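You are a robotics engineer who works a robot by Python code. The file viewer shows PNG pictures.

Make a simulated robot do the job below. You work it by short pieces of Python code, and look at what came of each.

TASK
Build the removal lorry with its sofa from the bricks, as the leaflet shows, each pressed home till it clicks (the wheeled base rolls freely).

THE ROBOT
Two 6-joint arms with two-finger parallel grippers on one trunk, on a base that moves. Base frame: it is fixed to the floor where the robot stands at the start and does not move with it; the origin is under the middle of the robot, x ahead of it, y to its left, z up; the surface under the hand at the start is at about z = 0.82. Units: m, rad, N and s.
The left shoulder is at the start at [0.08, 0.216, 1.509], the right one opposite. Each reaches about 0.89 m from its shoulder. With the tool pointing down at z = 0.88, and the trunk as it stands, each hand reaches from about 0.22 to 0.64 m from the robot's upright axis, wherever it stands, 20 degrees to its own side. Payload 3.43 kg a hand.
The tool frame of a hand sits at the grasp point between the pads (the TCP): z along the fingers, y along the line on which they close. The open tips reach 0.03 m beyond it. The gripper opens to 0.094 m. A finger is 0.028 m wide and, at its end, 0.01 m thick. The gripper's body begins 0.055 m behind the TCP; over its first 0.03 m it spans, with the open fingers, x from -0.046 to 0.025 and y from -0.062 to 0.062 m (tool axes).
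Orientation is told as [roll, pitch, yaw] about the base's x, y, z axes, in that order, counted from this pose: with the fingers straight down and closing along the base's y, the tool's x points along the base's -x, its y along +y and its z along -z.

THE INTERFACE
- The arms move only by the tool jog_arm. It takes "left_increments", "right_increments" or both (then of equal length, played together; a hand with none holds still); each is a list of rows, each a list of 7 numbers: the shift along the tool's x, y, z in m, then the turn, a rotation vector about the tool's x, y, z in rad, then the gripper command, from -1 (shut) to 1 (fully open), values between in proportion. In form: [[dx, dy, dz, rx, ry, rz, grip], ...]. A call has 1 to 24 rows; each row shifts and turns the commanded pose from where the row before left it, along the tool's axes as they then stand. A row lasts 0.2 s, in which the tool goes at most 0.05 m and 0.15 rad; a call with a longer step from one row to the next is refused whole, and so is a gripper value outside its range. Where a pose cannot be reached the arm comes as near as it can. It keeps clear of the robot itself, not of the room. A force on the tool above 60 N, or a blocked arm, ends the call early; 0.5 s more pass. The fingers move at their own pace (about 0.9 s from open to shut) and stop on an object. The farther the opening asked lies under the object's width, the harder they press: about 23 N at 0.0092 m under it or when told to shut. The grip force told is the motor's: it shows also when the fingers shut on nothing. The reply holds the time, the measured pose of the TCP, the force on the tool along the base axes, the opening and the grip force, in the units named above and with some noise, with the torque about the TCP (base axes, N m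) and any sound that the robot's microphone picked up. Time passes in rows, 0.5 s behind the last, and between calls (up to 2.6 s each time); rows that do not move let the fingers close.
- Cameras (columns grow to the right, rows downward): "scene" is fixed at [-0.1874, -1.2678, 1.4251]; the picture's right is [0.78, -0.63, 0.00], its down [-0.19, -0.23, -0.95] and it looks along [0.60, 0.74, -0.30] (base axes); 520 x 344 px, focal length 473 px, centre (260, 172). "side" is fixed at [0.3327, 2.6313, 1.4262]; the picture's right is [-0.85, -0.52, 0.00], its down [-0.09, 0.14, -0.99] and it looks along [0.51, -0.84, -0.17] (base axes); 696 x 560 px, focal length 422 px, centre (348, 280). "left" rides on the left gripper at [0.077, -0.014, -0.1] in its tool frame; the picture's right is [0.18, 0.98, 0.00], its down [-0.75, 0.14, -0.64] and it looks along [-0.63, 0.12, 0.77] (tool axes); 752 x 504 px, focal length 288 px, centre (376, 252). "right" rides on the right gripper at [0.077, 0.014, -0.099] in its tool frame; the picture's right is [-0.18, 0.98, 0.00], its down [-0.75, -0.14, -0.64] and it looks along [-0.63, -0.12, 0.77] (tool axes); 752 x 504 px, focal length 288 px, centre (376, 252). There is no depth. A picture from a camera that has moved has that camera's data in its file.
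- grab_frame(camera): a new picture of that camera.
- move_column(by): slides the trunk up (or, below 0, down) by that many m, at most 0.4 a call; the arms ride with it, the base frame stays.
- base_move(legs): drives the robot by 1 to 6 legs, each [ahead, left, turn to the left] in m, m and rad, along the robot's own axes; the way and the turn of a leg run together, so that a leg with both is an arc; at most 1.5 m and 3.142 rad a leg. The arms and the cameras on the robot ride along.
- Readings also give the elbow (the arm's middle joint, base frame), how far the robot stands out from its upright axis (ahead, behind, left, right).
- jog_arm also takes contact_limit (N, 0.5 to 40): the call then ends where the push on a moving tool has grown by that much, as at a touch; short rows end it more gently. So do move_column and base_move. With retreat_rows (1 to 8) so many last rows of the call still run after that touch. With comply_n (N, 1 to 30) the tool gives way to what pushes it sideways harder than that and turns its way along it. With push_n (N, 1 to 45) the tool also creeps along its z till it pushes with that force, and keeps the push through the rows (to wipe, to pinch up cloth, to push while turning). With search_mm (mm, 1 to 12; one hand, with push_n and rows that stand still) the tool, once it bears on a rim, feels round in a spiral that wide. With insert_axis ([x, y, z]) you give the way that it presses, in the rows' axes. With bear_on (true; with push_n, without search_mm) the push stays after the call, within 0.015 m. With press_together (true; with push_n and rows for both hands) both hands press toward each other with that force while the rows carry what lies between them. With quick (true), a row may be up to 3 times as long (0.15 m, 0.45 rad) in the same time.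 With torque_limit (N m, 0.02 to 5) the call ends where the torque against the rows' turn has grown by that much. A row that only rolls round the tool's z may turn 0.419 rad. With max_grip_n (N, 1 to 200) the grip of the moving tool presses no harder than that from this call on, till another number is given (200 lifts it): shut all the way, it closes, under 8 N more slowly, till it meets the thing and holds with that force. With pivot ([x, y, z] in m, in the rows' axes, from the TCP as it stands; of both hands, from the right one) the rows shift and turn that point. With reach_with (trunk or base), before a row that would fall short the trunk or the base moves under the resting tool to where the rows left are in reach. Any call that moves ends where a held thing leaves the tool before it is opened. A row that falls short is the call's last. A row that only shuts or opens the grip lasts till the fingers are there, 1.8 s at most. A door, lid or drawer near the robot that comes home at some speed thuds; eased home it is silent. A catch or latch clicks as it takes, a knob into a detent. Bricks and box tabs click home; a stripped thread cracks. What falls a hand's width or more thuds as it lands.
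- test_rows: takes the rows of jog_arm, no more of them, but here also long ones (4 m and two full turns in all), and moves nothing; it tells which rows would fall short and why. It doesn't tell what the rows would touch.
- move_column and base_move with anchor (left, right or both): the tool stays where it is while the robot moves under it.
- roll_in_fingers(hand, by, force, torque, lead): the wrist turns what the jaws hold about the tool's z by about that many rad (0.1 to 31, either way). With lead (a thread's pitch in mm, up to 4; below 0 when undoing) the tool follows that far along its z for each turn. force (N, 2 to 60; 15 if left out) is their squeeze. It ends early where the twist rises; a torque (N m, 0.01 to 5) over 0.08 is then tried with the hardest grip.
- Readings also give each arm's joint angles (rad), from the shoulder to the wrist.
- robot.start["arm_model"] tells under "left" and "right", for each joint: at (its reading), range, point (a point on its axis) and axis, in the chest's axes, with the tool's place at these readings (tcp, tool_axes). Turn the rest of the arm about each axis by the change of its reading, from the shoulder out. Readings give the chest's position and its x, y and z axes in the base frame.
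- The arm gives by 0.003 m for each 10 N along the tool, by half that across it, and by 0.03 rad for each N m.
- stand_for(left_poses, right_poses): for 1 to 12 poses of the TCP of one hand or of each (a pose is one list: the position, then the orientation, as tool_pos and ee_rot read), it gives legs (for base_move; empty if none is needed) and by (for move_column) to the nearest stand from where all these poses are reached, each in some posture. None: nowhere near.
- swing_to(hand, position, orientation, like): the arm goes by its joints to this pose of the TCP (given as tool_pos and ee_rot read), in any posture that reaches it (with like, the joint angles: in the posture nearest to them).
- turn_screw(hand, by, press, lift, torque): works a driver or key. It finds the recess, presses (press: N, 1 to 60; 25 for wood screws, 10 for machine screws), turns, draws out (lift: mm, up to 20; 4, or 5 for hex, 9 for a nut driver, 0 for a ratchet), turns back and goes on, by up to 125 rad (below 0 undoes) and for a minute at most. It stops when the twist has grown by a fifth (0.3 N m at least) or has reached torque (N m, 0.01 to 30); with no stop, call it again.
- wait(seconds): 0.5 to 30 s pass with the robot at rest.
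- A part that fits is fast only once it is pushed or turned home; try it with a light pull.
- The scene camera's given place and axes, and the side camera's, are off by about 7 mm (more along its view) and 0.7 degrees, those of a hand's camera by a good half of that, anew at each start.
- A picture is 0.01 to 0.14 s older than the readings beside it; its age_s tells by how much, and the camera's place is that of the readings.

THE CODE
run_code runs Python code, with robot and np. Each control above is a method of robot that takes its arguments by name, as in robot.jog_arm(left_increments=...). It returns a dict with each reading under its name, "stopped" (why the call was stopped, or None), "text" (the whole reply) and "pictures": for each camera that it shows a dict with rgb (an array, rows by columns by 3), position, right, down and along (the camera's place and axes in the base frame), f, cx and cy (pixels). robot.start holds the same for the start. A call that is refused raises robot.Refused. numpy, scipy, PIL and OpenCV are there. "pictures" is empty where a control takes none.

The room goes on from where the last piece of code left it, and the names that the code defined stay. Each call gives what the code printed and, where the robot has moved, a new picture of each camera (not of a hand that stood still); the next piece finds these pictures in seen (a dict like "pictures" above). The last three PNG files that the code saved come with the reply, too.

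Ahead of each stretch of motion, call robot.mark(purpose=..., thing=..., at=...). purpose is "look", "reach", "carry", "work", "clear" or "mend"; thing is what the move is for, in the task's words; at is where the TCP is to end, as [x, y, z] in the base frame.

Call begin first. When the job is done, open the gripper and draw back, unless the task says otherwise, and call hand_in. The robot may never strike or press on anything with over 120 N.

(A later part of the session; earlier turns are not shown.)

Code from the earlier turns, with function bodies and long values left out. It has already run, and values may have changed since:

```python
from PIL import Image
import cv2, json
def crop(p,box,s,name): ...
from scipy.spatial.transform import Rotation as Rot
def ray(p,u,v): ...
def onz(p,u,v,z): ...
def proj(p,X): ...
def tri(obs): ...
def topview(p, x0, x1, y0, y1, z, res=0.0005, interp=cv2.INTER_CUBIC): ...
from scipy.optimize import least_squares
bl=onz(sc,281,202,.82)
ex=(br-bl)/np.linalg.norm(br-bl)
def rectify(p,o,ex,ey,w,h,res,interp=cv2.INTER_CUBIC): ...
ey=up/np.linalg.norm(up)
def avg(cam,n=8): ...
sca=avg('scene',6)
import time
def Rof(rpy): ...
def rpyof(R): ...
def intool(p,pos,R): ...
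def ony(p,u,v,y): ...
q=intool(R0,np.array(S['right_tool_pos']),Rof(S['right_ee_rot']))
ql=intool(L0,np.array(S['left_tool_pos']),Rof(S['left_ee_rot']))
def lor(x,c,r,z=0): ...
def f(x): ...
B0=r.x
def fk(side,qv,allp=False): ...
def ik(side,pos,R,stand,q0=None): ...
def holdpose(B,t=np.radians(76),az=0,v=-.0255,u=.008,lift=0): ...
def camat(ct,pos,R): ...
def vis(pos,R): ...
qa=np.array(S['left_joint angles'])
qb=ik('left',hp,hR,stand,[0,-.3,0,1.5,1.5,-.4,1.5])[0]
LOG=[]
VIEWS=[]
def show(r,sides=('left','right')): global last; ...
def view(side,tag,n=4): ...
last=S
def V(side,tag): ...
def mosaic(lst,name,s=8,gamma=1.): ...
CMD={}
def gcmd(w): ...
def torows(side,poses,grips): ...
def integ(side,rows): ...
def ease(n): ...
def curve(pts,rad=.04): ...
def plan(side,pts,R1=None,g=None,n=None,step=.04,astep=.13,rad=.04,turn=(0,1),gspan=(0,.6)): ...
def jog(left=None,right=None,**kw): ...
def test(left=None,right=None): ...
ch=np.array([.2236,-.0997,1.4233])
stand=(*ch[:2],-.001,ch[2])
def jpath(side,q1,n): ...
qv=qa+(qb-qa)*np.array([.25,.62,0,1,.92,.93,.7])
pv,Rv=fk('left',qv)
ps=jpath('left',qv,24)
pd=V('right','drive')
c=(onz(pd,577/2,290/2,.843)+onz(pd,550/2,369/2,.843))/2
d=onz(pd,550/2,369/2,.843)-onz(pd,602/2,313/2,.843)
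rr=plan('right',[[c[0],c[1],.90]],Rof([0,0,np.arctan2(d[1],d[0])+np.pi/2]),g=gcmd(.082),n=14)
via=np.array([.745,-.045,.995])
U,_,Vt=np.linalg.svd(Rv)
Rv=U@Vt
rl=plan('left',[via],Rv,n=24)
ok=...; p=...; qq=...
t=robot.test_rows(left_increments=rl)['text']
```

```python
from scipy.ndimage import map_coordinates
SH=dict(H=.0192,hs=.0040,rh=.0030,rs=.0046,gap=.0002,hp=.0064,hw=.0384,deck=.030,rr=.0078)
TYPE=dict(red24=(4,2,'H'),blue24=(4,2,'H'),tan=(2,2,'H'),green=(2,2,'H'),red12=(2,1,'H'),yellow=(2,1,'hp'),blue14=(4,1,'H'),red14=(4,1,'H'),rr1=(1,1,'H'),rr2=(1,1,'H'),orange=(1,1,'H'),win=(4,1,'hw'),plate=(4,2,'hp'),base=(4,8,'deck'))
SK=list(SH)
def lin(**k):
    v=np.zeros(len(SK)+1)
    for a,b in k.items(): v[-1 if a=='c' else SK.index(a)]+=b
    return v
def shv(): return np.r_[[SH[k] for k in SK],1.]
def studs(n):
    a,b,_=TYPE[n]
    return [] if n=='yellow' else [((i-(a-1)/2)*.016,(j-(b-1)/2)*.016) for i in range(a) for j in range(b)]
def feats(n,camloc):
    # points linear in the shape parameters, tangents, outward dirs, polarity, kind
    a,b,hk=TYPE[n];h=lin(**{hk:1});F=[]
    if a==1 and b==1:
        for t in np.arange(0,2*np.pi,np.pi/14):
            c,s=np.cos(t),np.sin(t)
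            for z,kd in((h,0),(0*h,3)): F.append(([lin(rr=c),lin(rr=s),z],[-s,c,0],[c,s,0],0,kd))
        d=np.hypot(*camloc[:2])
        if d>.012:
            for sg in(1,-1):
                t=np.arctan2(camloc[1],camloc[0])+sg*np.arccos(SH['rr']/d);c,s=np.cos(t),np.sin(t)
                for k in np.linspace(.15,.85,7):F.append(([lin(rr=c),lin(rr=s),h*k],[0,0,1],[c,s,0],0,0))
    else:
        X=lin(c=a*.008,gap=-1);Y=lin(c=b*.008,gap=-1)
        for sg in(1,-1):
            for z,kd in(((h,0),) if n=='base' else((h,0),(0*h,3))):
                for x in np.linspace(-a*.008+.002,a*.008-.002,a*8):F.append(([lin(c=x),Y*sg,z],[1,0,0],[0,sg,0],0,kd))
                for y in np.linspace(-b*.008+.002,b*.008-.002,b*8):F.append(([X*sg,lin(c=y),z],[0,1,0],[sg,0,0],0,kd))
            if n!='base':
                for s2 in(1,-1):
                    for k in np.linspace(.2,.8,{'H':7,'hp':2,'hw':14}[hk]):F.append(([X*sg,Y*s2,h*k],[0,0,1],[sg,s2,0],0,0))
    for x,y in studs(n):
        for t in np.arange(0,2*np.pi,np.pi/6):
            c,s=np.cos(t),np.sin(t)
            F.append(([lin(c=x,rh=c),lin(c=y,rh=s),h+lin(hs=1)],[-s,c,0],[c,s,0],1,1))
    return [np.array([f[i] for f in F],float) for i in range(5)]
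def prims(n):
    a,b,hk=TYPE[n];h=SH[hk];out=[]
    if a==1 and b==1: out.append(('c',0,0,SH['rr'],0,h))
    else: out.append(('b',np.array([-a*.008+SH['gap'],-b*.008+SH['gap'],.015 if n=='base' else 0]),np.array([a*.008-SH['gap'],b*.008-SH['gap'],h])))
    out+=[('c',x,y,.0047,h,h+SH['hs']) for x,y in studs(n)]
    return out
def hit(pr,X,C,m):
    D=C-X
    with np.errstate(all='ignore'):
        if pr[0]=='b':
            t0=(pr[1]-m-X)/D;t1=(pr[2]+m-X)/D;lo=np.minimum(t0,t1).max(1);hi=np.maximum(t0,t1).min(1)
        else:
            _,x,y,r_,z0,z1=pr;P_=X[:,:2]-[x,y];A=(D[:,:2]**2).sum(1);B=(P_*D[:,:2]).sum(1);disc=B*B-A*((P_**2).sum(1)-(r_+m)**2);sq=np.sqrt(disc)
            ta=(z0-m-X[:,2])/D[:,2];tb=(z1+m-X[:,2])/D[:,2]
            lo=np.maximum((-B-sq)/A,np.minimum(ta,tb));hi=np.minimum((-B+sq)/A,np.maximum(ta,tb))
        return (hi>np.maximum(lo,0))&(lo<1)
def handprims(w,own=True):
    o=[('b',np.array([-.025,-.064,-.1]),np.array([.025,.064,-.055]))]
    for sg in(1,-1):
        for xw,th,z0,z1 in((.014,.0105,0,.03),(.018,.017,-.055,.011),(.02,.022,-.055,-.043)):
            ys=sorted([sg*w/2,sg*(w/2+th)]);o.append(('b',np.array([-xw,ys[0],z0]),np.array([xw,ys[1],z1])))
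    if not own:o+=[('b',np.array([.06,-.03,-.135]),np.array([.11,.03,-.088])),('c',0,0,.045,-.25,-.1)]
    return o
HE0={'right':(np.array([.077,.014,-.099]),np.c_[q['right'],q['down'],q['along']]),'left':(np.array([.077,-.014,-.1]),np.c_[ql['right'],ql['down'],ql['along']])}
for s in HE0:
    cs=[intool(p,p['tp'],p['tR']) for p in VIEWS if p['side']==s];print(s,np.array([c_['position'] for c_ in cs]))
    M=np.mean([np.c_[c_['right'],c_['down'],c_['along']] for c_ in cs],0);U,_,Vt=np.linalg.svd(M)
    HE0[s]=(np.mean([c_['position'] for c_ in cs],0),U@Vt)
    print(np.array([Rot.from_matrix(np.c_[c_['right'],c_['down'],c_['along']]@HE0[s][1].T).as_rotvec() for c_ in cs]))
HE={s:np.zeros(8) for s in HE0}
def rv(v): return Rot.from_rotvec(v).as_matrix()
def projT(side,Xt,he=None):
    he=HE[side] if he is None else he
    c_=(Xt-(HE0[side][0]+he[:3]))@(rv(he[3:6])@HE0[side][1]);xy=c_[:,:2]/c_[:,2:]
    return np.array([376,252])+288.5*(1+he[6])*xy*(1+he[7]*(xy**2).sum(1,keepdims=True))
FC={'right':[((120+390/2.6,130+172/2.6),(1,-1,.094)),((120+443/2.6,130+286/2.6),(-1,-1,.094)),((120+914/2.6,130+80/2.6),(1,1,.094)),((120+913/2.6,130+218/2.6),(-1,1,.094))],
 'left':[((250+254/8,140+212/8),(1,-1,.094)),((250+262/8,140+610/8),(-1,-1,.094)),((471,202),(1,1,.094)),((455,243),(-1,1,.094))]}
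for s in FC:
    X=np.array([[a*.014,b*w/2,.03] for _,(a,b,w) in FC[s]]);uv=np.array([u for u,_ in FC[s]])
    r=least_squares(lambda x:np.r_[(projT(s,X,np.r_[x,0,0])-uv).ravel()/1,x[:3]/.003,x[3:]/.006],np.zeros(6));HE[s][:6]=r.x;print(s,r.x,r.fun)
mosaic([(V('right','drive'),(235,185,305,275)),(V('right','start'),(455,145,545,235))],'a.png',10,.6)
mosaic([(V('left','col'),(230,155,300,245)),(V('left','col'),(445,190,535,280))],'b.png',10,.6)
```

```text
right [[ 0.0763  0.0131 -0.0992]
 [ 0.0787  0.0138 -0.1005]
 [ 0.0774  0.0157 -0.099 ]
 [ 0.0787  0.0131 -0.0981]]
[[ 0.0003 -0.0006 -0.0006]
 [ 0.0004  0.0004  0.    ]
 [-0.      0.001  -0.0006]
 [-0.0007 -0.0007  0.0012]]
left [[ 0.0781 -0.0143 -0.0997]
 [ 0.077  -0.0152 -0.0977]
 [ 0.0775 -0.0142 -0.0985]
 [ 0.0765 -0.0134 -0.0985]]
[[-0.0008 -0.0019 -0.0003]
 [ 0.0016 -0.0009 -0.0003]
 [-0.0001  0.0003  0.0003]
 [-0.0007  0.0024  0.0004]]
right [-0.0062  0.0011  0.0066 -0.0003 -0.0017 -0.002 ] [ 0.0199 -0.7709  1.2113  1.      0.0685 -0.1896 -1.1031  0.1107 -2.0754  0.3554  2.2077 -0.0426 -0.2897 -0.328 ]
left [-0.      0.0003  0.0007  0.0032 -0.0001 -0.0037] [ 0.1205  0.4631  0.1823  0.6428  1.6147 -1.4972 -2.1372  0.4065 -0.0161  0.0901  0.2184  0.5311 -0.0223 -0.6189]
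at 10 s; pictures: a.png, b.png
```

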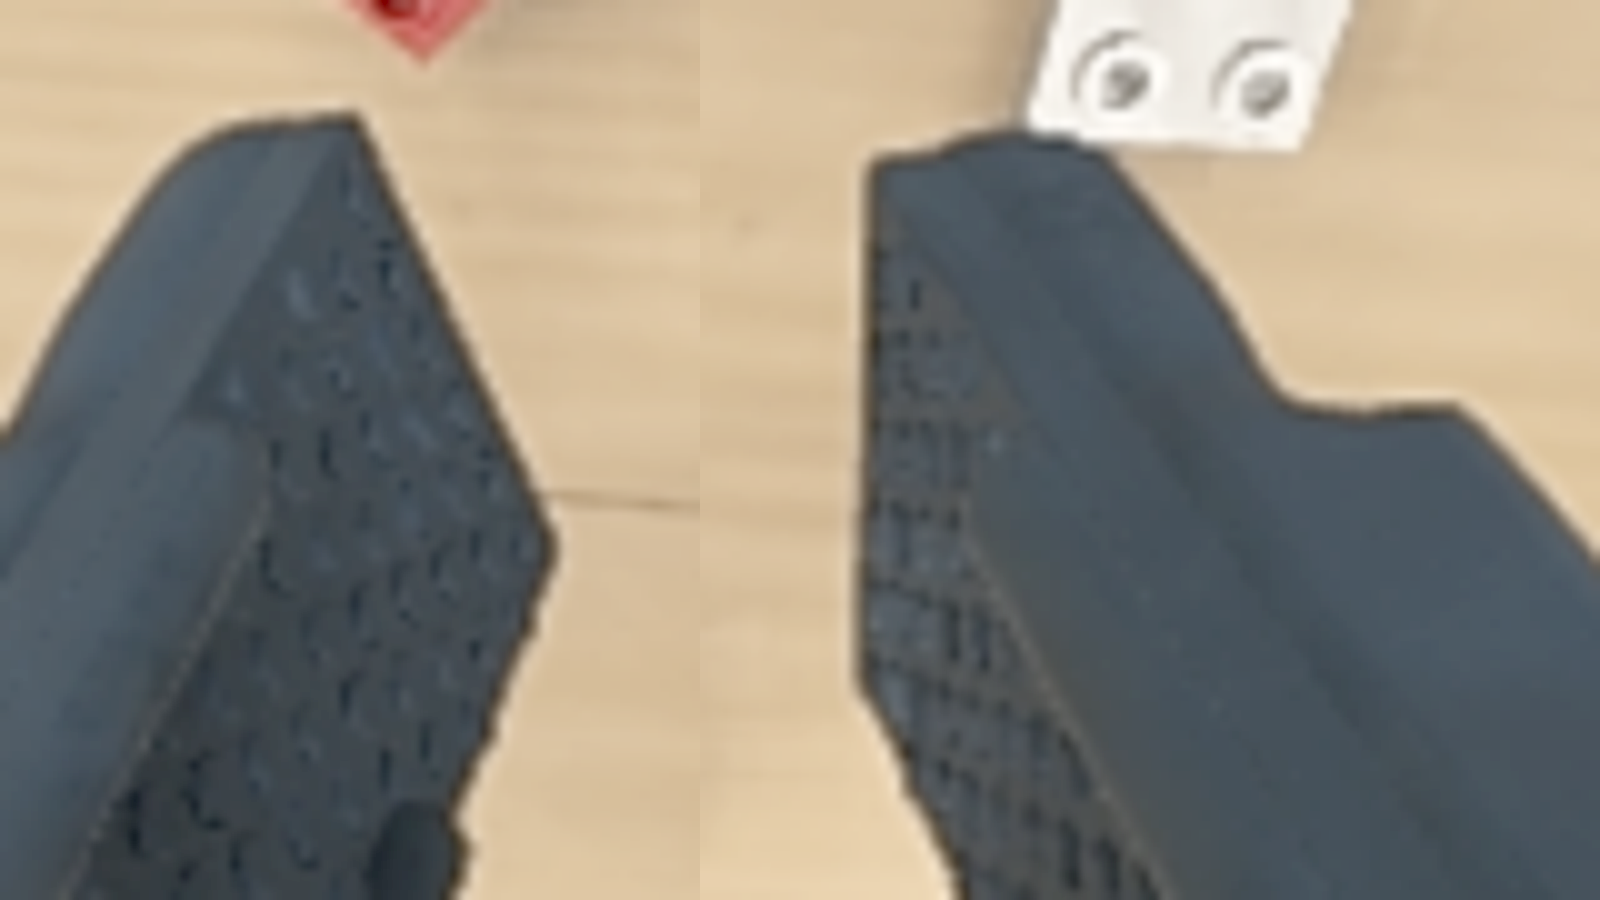

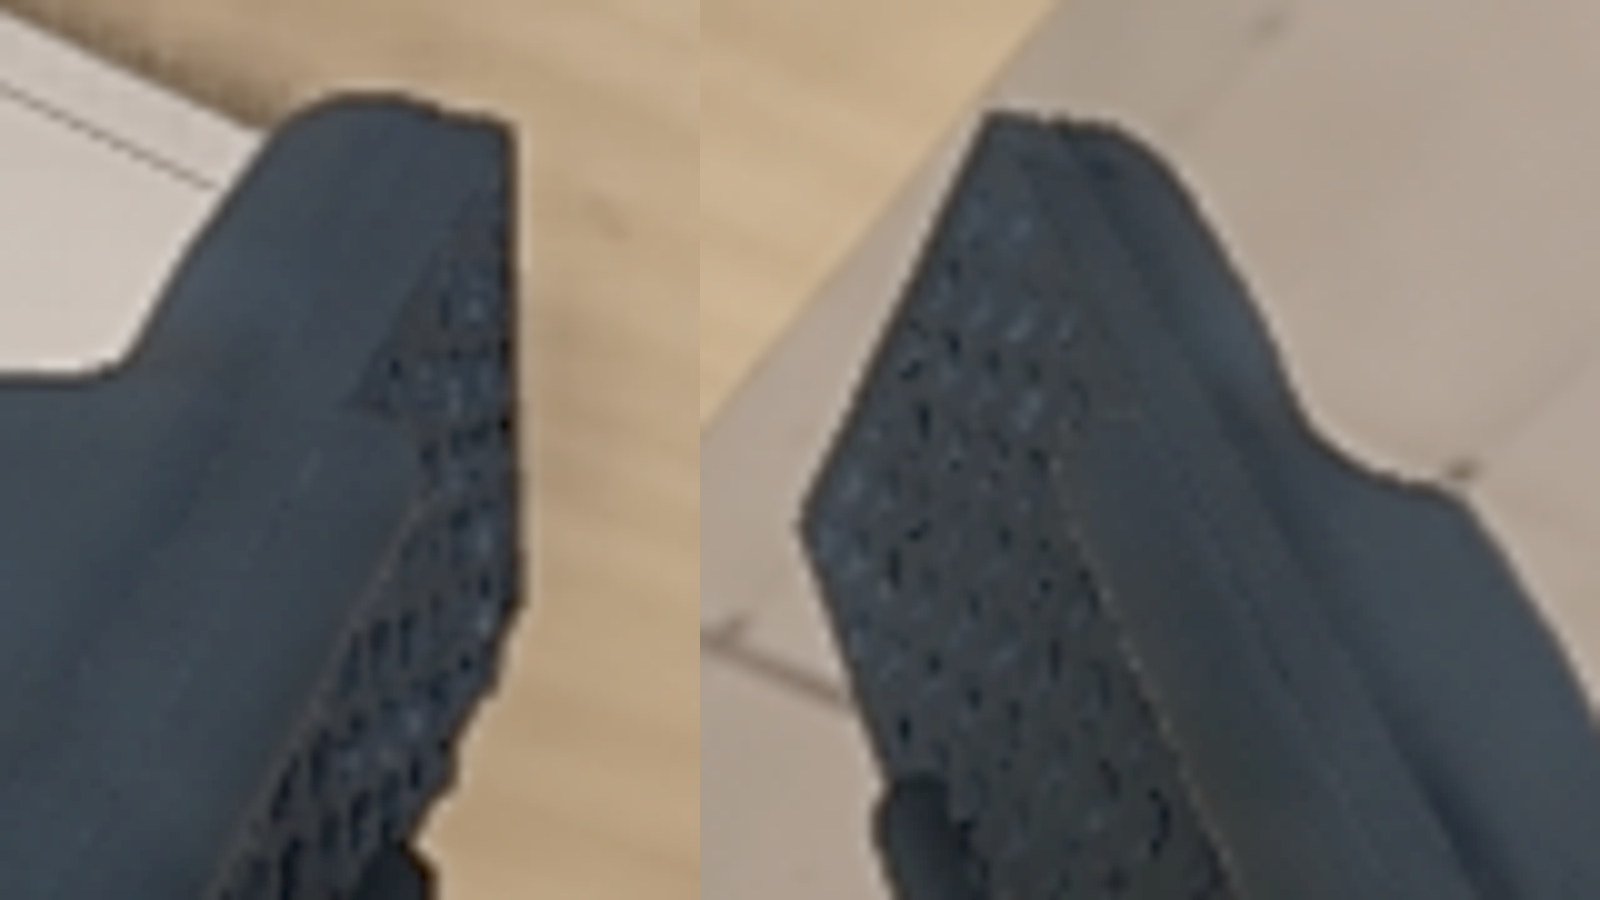

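```python
FC={'right':[((235+35.7,185+11.2),(1,-1,.094)),((235+56,185+54.5),(-1,-1,.094)),((455+16.8,145+16),(1,1,.094)),((455+15.8,145+68.5),(-1,1,.094))],
 'left':[((230+51.4,155+12.2),(1,-1,.094)),((230+52.4,155+60.5),(-1,-1,.094)),((445+28.8,190+11.3),(1,1,.094)),((445+10,190+52.5),(-1,1,.094))]}
GL=dict(zt=.82,fw=.013,fz=.03)
def Rz(a): return rv([0,0,a])
def toolpose(p):
    s=p['side'];Rc=np.c_[p['right'],p['down'],p['along']];U,_,Vt=np.linalg.svd(Rc@HE0[s][1].T+p['tR']);R=U@Vt
    return (np.array(p['position'])-R@HE0[s][0]+p['tp'])/2,R
def vpose(p,dp=None):
    if 'p0' not in p: p['p0']=toolpose(p);p['dp']=np.zeros(6)
    dp=p['dp'] if dp is None else dp
    return p['p0'][0]+dp[:3],rv(dp[3:])@p['p0'][1]
def cam(p):
    s=p['side'];t,R=vpose(p);Rc=R@rv(HE[s][3:6])@HE0[s][1]
    return dict(position=t+R@(HE0[s][0]+HE[s][:3]),right=Rc[:,0],down=Rc[:,1],along=Rc[:,2],f=288.5*(1+HE[s][6]),cx=376,cy=252,rgb=p['rgb'])
def two(p,a,b,z):
    A=onz(cam(p),*a,z);B=onz(cam(p),*b,z);return np.array([*((A+B)/2)[:2],np.arctan2(*(B-A)[1::-1])])
rs,rd,ls=V('right','start'),V('right','drive'),V('left','start')
OB=dict(red24=two(rd,(589.5/2,301.5/2),(537.5/2,358.5/2),.843),blue24=two(rd,(1291/2,125/2),(1400/2,125/2),.843),tan=two(rd,(786/2,58/2),(822/2,71/2),.843),
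 red12=two(rd,(966/2,113/2),(975/2,153/2),.843),yellow=two(rd,(685/2,356/2),(729/2,382/2),.8264),rr2=two(rd,(515/2,147/2),(515.1/2,147/2),.843),rr1=two(rs,(444,231),(444.1,231),.843),
 orange=two(ls,(141.5,148.5),(141.6,148.5),.843),blue14=two(ls,(84.4,63),(139,83),.843),red14=two(ls,(292.8,77),(291.6,125.5),.843),win=two(rs,(250+443/2.5,156/2.5),(250+372/2.5,294/2.5),.862),
 plate=two(rs,(250+674/2.5,266/2.5),(250+636/2.5,384/2.5),.830),green=two(rs,(250+182.5/2.5,299/2.5),(250+220/2.5,286.5/2.5),.843),base=np.array([B0[0],B0[1],B0[3]]))
def opose(n,o=None,zt=None):
    o=OB[n] if o is None else o
    return np.array([o[0],o[1],GL['zt'] if zt is None else zt]),Rz(o[2])
def visible(p,n,T,others):
    # T and others: poses in this view's tool frame
    s=p['side'];C=HE0[s][0]+HE[s][:3];t,R=T;Cl=R.T@(C-t)
    A,tg,od,pol,kd=feats(n,Cl);Xl=A@shv();X=Xl@R.T+t
    ok=(X-C)@HE0[s][1][:,2]>.02;uv=projT(s,X);ok&=(uv[:,0]>4)&(uv[:,0]<748)&(uv[:,1]>4)&(uv[:,1]<500)
    if not ok.any(): return None
    for pr in prims(n): ok&=~hit(pr,Xl,Cl,-.00005)
    for pr in handprims(p['w']): ok&=~hit(pr,X,C,.0008)
    for prs,(t2,R2) in others:
        X2=(X-t2)@R2;C2=R2.T@(C-t2)
        for pr in prs: ok&=~hit(pr,X2,C2,.0001)
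    return [a[ok] for a in(A,tg,od,pol,kd)] if ok.sum()>6 else None
def measure(p,n,T,others=(),rng_=1.6,coarse=0):
    v=visible(p,n,T,others)
    if v is None: return None
    A,tg,od,pol,kd=v;s=p['side'];t,R=T;X=(A@shv())@R.T+t;uv=projT(s,X)
    d=projT(s,X+tg@R.T*1e-4)-uv;sc_=np.linalg.norm(d,axis=1);nr=np.c_[-d[:,1],d[:,0]]/sc_[:,None]
    sg=((projT(s,X+od@R.T*1e-4)-uv)*nr).sum(1);nr*=np.where(sg<0,-1,1)[:,None]
    if 'g' not in p:
        im=cv2.GaussianBlur(p['rgb'].astype(np.float32),(0,0),.55);from scipy.ndimage import spline_filter
        p['g']=[spline_filter(im[...,k],3,output=np.float32) for k in range(3)]
    def resp(U,N,pl):
        g=np.stack([map_coordinates(c_,[(U+.5*N)[...,1]-.5,(U+.5*N)[...,0]-.5],order=3,prefilter=False,mode='nearest')-map_coordinates(c_,[(U-.5*N)[...,1]-.5,(U-.5*N)[...,0]-.5],order=3,prefilter=False,mode='nearest') for c_ in p['g']],-1)
        return np.where(pl>0,np.maximum(g.sum(-1)/1.73,0),np.linalg.norm(g,axis=-1))
    if coarse:
        sh=np.array([(a,b) for a in np.arange(-coarse,coarse+.1,1) for b in np.arange(-coarse,coarse+.1,1)])
        sco=np.sqrt(resp(uv[None]+sh[:,None],nr[None],pol[None])).sum(1);uv=uv+sh[sco.argmax()]
    ss=np.arange(-rng_,rng_+.01,.1);e=resp(uv[:,None]+ss[None,:,None]*nr[:,None],nr[:,None],pol[:,None])
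    k=e.argmax(1);em=e.max(1);ok=(k>0)&(k<len(ss)-1)&(em>4)
    if ok.sum()<6: return None
    return dict(A=A[ok],uv=(uv+ss[k][:,None]*nr)[ok],n=nr[ok],w=np.minimum(1,em[ok]/14),kd=kd[ok])
def rel(p,W):
    t,R=vpose(p);return R.T@(W[0]-t),R.T@W[1]
def resid(m,side,T,he=None,sv=None):
    X=(m['A']@(shv() if sv is None else sv))@T[1].T+T[0]
    return ((projT(side,X,he)-m['uv'])*m['n']).sum(1)
def overlay(p,items,name=None,s=4,box=None,gamma=.8):
    pts=[]
    for n,T in items:
        v=visible(p,n,T,[(prims(a),b) for a,b in items if a!=n])
        if v is not None: pts.append(projT(p['side'],(v[0]@shv())@T[1].T+T[0]))
    pts=np.vstack(pts)
    if box is None: box=(int(max(0,pts[:,0].min()-15)),int(max(0,pts[:,1].min()-15)),int(min(752,pts[:,0].max()+15)),int(min(504,pts[:,1].max()+15)))
    s=min(s,1700/(box[2]-box[0]))
    im=cv2.resize((255*(p['rgb'][box[1]:box[3],box[0]:box[2]]/255.)**gamma).astype(np.uint8),None,fx=s,fy=s,interpolation=cv2.INTER_CUBIC)
    for u,v in (pts-box[:2])*s: cv2.circle(im,(int((u-.5)*16),int((v-.5)*16)),18,(0,255,0),-1,cv2.LINE_AA,4)
    if name: Image.fromarray(im).save(name)
    return im
for p in VIEWS: p['objs']=list(OB)
def gather(views,coarse=0,rng_=1.6):
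    for p in views:
        p['m']={}
        for n in p['objs']:
            m=measure(p,n,rel(p,opose(n)),p.get('occ',()),coarse=coarse,rng_=rng_)
            if m is not None and len(m['w'])>15: p['m'][n]=m
SH0=dict(SH)
def BA(views,iters=4,shape=True):
    on=list(OB);x0=np.r_[HE['right'],HE['left'],[SH[k] for k in SK],GL['zt'],GL['fw'],GL['fz'],np.concatenate([OB[n] for n in on]),np.concatenate([(vpose(p),p['dp'])[1] for p in views])]
    ns=len(SK);io=16+ns+3;iv=io+3*len(on);N=len(x0);ih={'right':np.arange(8),'left':np.arange(8,16)}
    mu=np.r_[np.zeros(16),[SH0[k] for k in SK],.82,.013,.03,x0[io:iv],np.zeros(N-iv)]
    sg=np.r_[([.005]*3+[.007]*3+[.01,.003])*2,[.0005 if k!='deck' else .003 for k in SK],.005,.001,.0005,[1,1,1]*len(on),([.0006]*3+[.0012]*3)*len(views)]
    x=x0.copy()
    for it in range(iters):
        Hm=np.diag(1/sg**2);g=(x-mu)/sg**2;allr=[]
        def add(fn,ix,wt):
            r0=fn(x[ix]);J=np.stack([(fn(x[ix]+1e-6*e_)-r0)/1e-6 for e_ in np.eye(len(ix))],1);W=wt(r0)
            Hm[np.ix_(ix,ix)]+=J.T@(J*W[:,None]);g[ix]+=J.T@(W*r0);return r0
        for vi,p in enumerate(views):
            for n,m in p['m'].items():
                ix=np.r_[ih[p['side']],16+np.arange(ns+1),io+3*on.index(n)+np.arange(3),iv+6*vi+np.arange(6)]
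                def fn(y):
                    t,R=vpose(p,y[-6:]);W=opose(n,y[-9:-6],y[8+ns]);return resid(m,p['side'],(R.T@(W[0]-t),R.T@W[1]),y[:8],np.r_[y[8:8+ns],1])
                m['r']=add(fn,ix,lambda r_:m['w']/(1+(r_/.35)**2)/.7**2);allr.append(m['r'])
        fr=[]
        for s in FC:
            fr.append(add(lambda y:(projT(s,np.array([[a*y[8],b*w/2,y[9]] for _,(a,b,w) in FC[s]]),y[:8])-np.array([u for u,_ in FC[s]])).ravel(),np.r_[ih[s],16+ns+1,16+ns+2],lambda r_:np.ones(len(r_))/.5**2))
        x=x-np.linalg.solve(Hm,g)
    HE['right'],HE['left']=x[:8],x[8:16]
    for i,k in enumerate(SK): SH[k]=x[16+i]
    GL['zt'],GL['fw'],GL['fz']=x[16+ns:io]
    for i,n in enumerate(on): OB[n]=x[io+3*i:io+3*i+3]
    for i,p in enumerate(views): p['dp']=x[iv+6*i:iv+6*i+6]
    sd=np.sqrt(np.diag(np.linalg.inv(Hm)));ar=np.concatenate(allr)
    return dict(mad=np.median(abs(ar)),n=len(ar),sd=sd,fr=fr)
def rep(b,views):
    print('mad',round(b['mad'],3),b['n'],b['fr']);print('R',HE['right']*1e3,b['sd'][:8]*1e3);print('L',HE['left']*1e3,b['sd'][8:16]*1e3)
    print({k:round(v*1e3,2) for k,v in {**SH,**GL}.items()})
    for p in views: print(p['side'],p['tag'],(p['dp']*1e3).round(1),{n:(len(m['r']),round(float(np.median(abs(m['r']))),2)) for n,m in p['m'].items()})
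t=time.time()
gather(VIEWS,coarse=6);b=BA(VIEWS,6)
gather(VIEWS,coarse=2);b=BA(VIEWS)
gather(VIEWS,rng_=1.2);b=BA(VIEWS);rep(b,VIEWS);print(time.time()-t)
for n in OB: print(n,OB[n][:2],round(np.degrees(OB[n][2]),1))
p=V('right','pre_red24');overlay(p,[(n,rel(p,opose(n))) for n in p['m']],'a.png')
p=V('left','col');overlay(p,[(n,rel(p,opose(n))) for n in p['m']],'b.png',6);
```

```text
mad 0.191 5522 [array([ 0.0251, -0.0426,  0.3379,  0.4835, -0.0165,  0.2406, -0.2744, -0.8736]), array([-0.0304,  0.3086,  0.134 ,  0.3754,  0.1139, -0.7999, -0.2332, -0.5047])]
R [-7.6124  1.5397  4.9169  2.8285  6.8408  0.8795 -0.7965 -0.4355] [0.3253 0.2336 0.5174 1.0958 1.171  1.1639 2.0922 0.8251]
L [-1.0808 -0.5406  0.5541 -2.6128  0.0201 -2.0012  1.2314  0.6041] [0.3271 0.2494 0.6133 1.1803 1.426  1.1234 2.342  0.805 ]
{'H': np.float64(18.64), 'hs': np.float64(4.42), 'rh': np.float64(2.88), 'rs': np.float64(4.6), 'gap': np.float64(0.26), 'hp': np.float64(5.81), 'hw': np.float64(38.49), 'deck': np.float64(31.72), 'rr': np.float64(7.51), 'zt': np.float64(818.6), 'fw': np.float64(13.38), 'fz': np.float64(28.7)}
left start [ 0.1 -0.3  0.2 -1.1  0.2  0.8] {'blue24': (240, 0.19), 'orange': (60, 0.23), 'blue14': (182, 0.11), 'red14': (182, 0.1), 'base': (385, 0.19)}
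right start [ 0.1  0.2 -0.2  0.5 -0.  -0.1] {'red24': (82, 0.3), 'tan': (158, 0.2), 'red12': (109, 0.11), 'rr1': (63, 0.14), 'blue14': (179, 0.2), 'win': (209, 0.12), 'plate': (187, 0.2), 'green': (160, 0.1), 'base': (250, 0.28)}
left drive [-0.6  0.3 -0.2  0.3  0.6 -0. ] {'base': (419, 0.11)}
right drive [-0.2 -0.2  0.1  0.1  0.2 -0.3] {'red24': (255, 0.18), 'blue24': (226, 0.12), 'tan': (134, 0.11), 'red12': (113, 0.1), 'yellow': (61, 0.11), 'rr2': (69, 0.85)}
left col [ 0.8 -0.3  0.3  0.1 -0.4  0.2] {'base': (400, 0.2)}
right col [ 0.8 -0.2  0.6 -0.7 -0.3 -0.4] {'red24': (164, 0.2), 'blue24': (85, 0.18), 'tan': (122, 0.18), 'red12': (115, 0.12), 'yellow': (73, 0.1), 'rr2': (68, 1.01)}
left via [-0.5  0.6 -1.   2.1 -0.3 -0.8] {'red24': (26, 0.59), 'blue24': (246, 0.11), 'red12': (58, 0.14), 'orange': (63, 0.37)}
right pre_red24 [-0.5 -0.2  0.2  0.2  0.4  0.3] {'tan': (151, 0.19), 'red12': (105, 0.12), 'yellow': (77, 0.11), 'rr2': (46, 1.81)}
2.1702466011047363
red24 [ 0.7156 -0.6609] -58.2
blue24 [ 0.6899 -0.2806] 79.4
tan [ 0.6238 -0.5145] 63.7
red12 [ 0.6621 -0.4436] 16.6
yellow [ 0.7601 -0.591 ] 45.5
rr2 [ 0.6292 -0.648 ] 63.1
rr1 [ 0.6173 -0.3853] 93.9
orange [ 0.6471 -0.1983] 106.7
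blue14 [ 0.5698 -0.2028] 78.7
red14 [ 0.5631 -0.0236] -1.9
win [ 0.4419 -0.4116] -37.6
plate [ 0.5053 -0.3096] -13.1
green [ 0.4539 -0.4923] 96.8
base [0.7009 0.0004] -19.0
at 10 s; pictures: a.png, b.png
```

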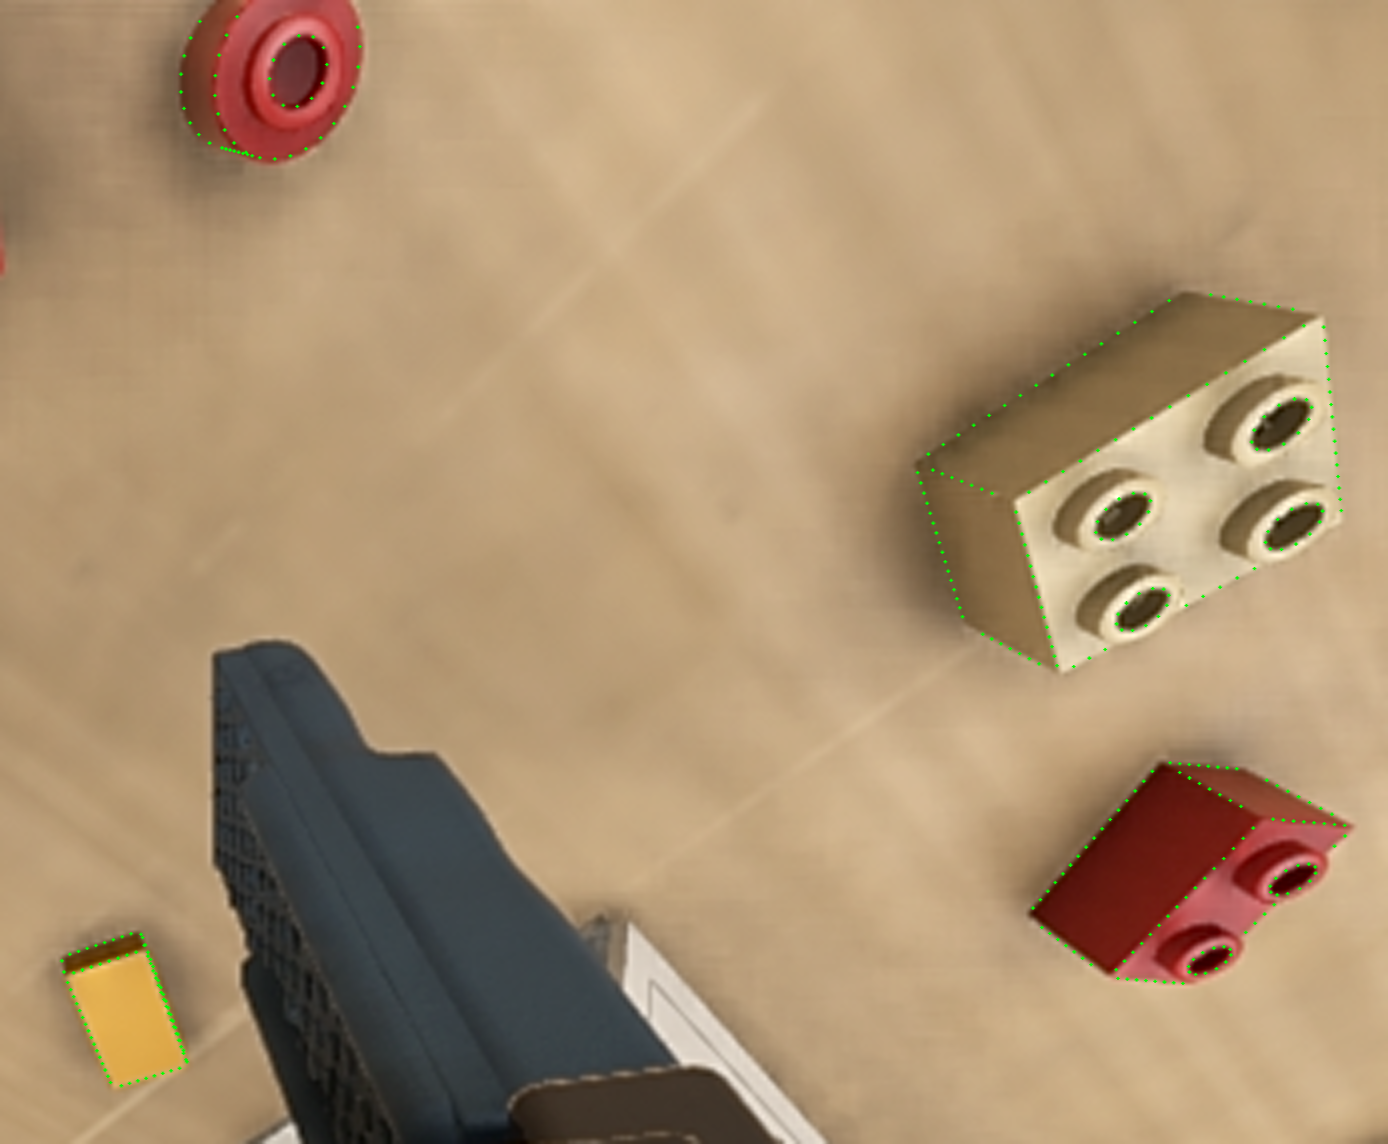

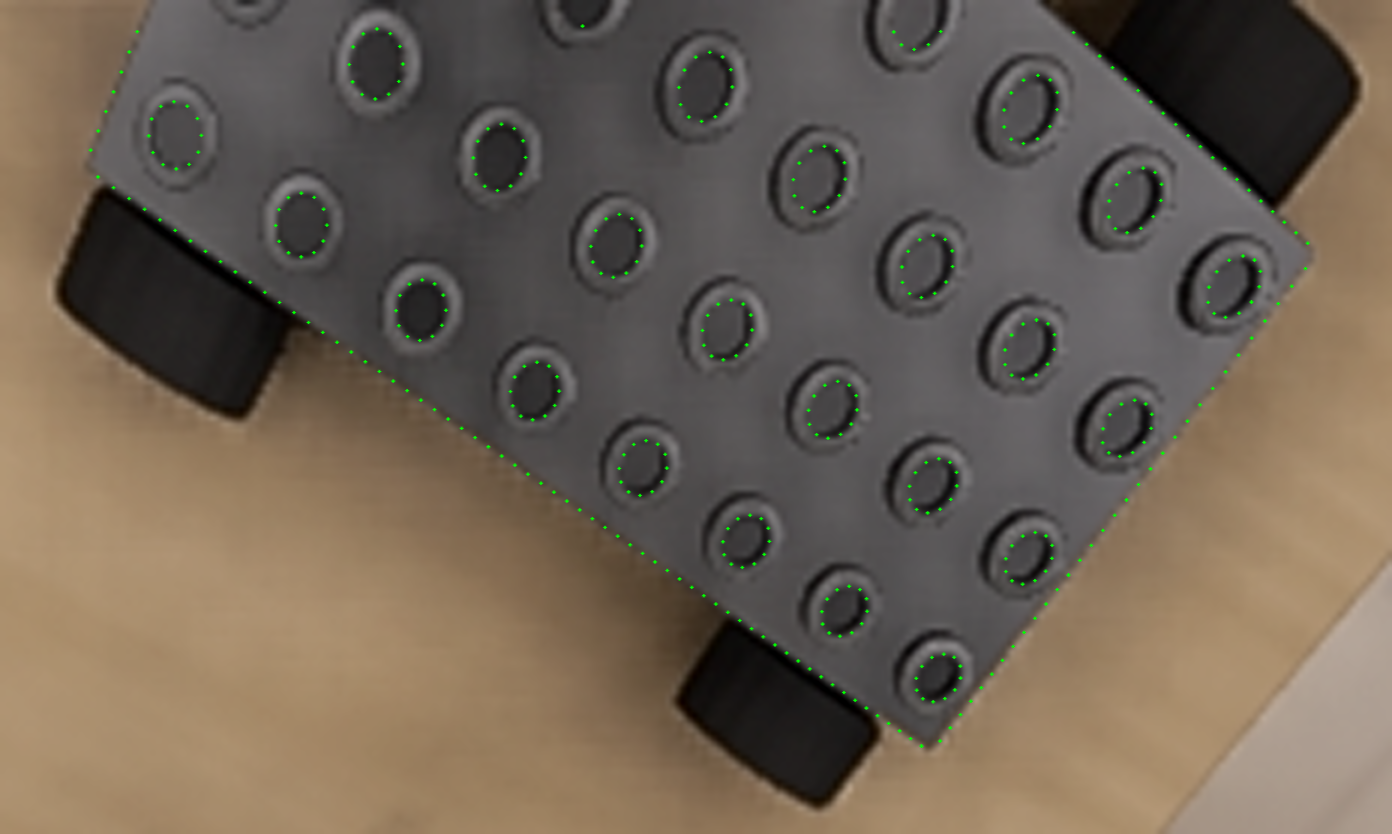

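```python
print(LOG[-1]['text'])
scb=avg('scene',4)
mosaic([(sca,(170,170,420,310))],'a.png',6);mosaic([(scb,(170,170,420,310))],'b.png',6)
p=V('right','pre_red24');old=OB['red24'].copy()
OB['red24']=two(p,(278,63),(382.5,31),.8422);print(old,OB['red24'])
for v_ in VIEWS:
    if v_ is not p and 'red24' in v_['objs']: v_['objs'].remove('red24')
ROUND=('rr1','rr2','orange')
def opose(n,o=None,zt=None):
    o=OB[n] if o is None else o
    return np.array([o[0],o[1],GL['zt'] if zt is None else zt]),Rz(0 if n in ROUND else o[2])
gather(VIEWS,coarse=2);b=BA(VIEWS)
gather(VIEWS,rng_=1.2);b=BA(VIEWS);rep(b,VIEWS)
for n in OB: print(n,OB[n][:2],round(np.degrees(OB[n][2]),1))
overlay(p,[(n,rel(p,opose(n))) for n in p['m']],'c.png');
```

```text
clock: 9.6
left_tool_pos: [0.7457, -0.045, 0.995]
left_ee_rot: [-1.527, 0.982, 0.852]
left_force: [-0.1, 0.1, -0.2]
left_torque: [0.02, 0.0, 0.03]
left_grip_width: 0.0939
left_gripper_force: 0.1
left_joint angles: [-0.068, -0.164, 0.0, 1.66, 1.623, -0.686, 0.894]
left_elbow: [0.2826, 0.1157, 1.0589]
right_tool_pos: [0.7119, -0.6622, 0.9008]
right_ee_rot: [0.001, 0.004, 0.566]
right_force: [-0.3, 0.1, 0.6]
right_torque: [0.02, -0.01, 0.02]
right_grip_width: 0.0819
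right_gripper_force: 0.1
right_joint angles: [0.703, 0.534, 0.0, 1.075, -0.002, -1.613, -1.271]
right_elbow: [0.4698, -0.4567, 1.1296]
left joints allow a turn about the tool's z of: [3.84, -2.094]
right joints allow a turn about the tool's z of: [4.189, -1.745]
trunk travel left (down, up): [-0.755, 0.085]
robot x, y, heading: [0.2234, -0.0997, -0.004]
stands out: [0.58, 0.406, 0.374, 0.617]
chest position: [0.2239, -0.0997, 1.4227]
chest axes: [[1.0, -0.0017, -0.0001], [0.0017, 1.0, 0.0001], [0.0001, -0.0001, 1.0]]
[ 0.7156 -0.6609 -1.0155] [ 0.6619 -0.703   2.1901]
mad 0.179 5158 [array([-0.0255, -0.0344,  0.2985,  0.5014,  0.0269,  0.2488, -0.2434, -0.8625]), array([-0.0009,  0.3149,  0.1667,  0.3707,  0.0897, -0.8117, -0.2527, -0.522 ])]
R [-7.4502  1.4607  4.952   2.3334  6.1517  0.5648  0.2445 -0.361 ] [0.308  0.2292 0.5382 1.0677 1.1952 1.1678 2.1341 0.8014]
L [-1.0326 -0.5411  0.5957 -2.6199 -0.2306 -1.9327  1.2051  0.5898] [0.3311 0.2514 0.61   1.2004 1.431  1.1261 2.3295 0.7963]
{'H': np.float64(18.66), 'hs': np.float64(4.4), 'rh': np.float64(2.92), 'rs': np.float64(4.6), 'gap': np.float64(0.26), 'hp': np.float64(5.76), 'hw': np.float64(38.46), 'deck': np.float64(31.72), 'rr': np.float64(7.64), 'zt': np.float64(818.59), 'fw': np.float64(13.38), 'fz': np.float64(28.76)}
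left start [ 0.1 -0.3  0.2 -1.1  0.2  0.9] {'blue24': (240, 0.2), 'orange': (60, 0.11), 'blue14': (182, 0.1), 'red14': (182, 0.1), 'base': (386, 0.2)}
right start [-0.1  0.2  0.   0.   0.1 -0.2] {'tan': (158, 0.2), 'red12': (108, 0.19), 'rr1': (63, 0.2), 'blue14': (179, 0.19), 'win': (209, 0.19), 'plate': (188, 0.2), 'green': (160, 0.1), 'base': (251, 0.29)}
left drive [-0.6  0.3 -0.1  0.4  0.6  0. ] {'base': (419, 0.1)}
right drive [-0.2 -0.3 -0.   0.3  0.2 -0.2] {'blue24': (226, 0.13), 'tan': (133, 0.11), 'red12': (113, 0.1), 'yellow': (61, 0.11), 'rr2': (68, 0.09)}
left col [ 0.8 -0.3  0.4  0.1 -0.3  0.1] {'base': (400, 0.19)}
right col [ 0.9 -0.2  0.5 -0.5 -0.4 -0.2] {'blue24': (84, 0.19), 'tan': (122, 0.11), 'red12': (114, 0.11), 'yellow': (71, 0.11), 'rr2': (67, 0.18)}
left via [-0.4  0.6 -1.   2.2 -0.3 -0.8] {'blue24': (247, 0.19), 'red12': (58, 0.15), 'orange': (63, 0.18)}
right pre_red24 [-0.4 -0.1 -0.   0.3  0.4  0.1] {'red24': (166, 0.25), 'tan': (150, 0.19), 'red12': (105, 0.11), 'yellow': (77, 0.1), 'rr2': (48, 0.26)}
red24 [ 0.6627 -0.7028] 125.9
blue24 [ 0.69   -0.2806] 79.4
tan [ 0.6239 -0.5145] 63.8
red12 [ 0.6622 -0.4436] 16.6
yellow [ 0.7601 -0.5909] 45.5
rr2 [ 0.6294 -0.6478] 63.1
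rr1 [ 0.6175 -0.3853] 93.9
orange [ 0.6471 -0.1983] 106.7
blue14 [ 0.5698 -0.2028] 78.7
red14 [ 0.5631 -0.0236] -1.9
win [ 0.4419 -0.4116] -37.6
plate [ 0.5054 -0.3096] -13.1
green [ 0.4539 -0.4924] 96.9
base [0.701  0.0003] -19.0
at 10 s; pictures: a.png, b.png, c.png
```

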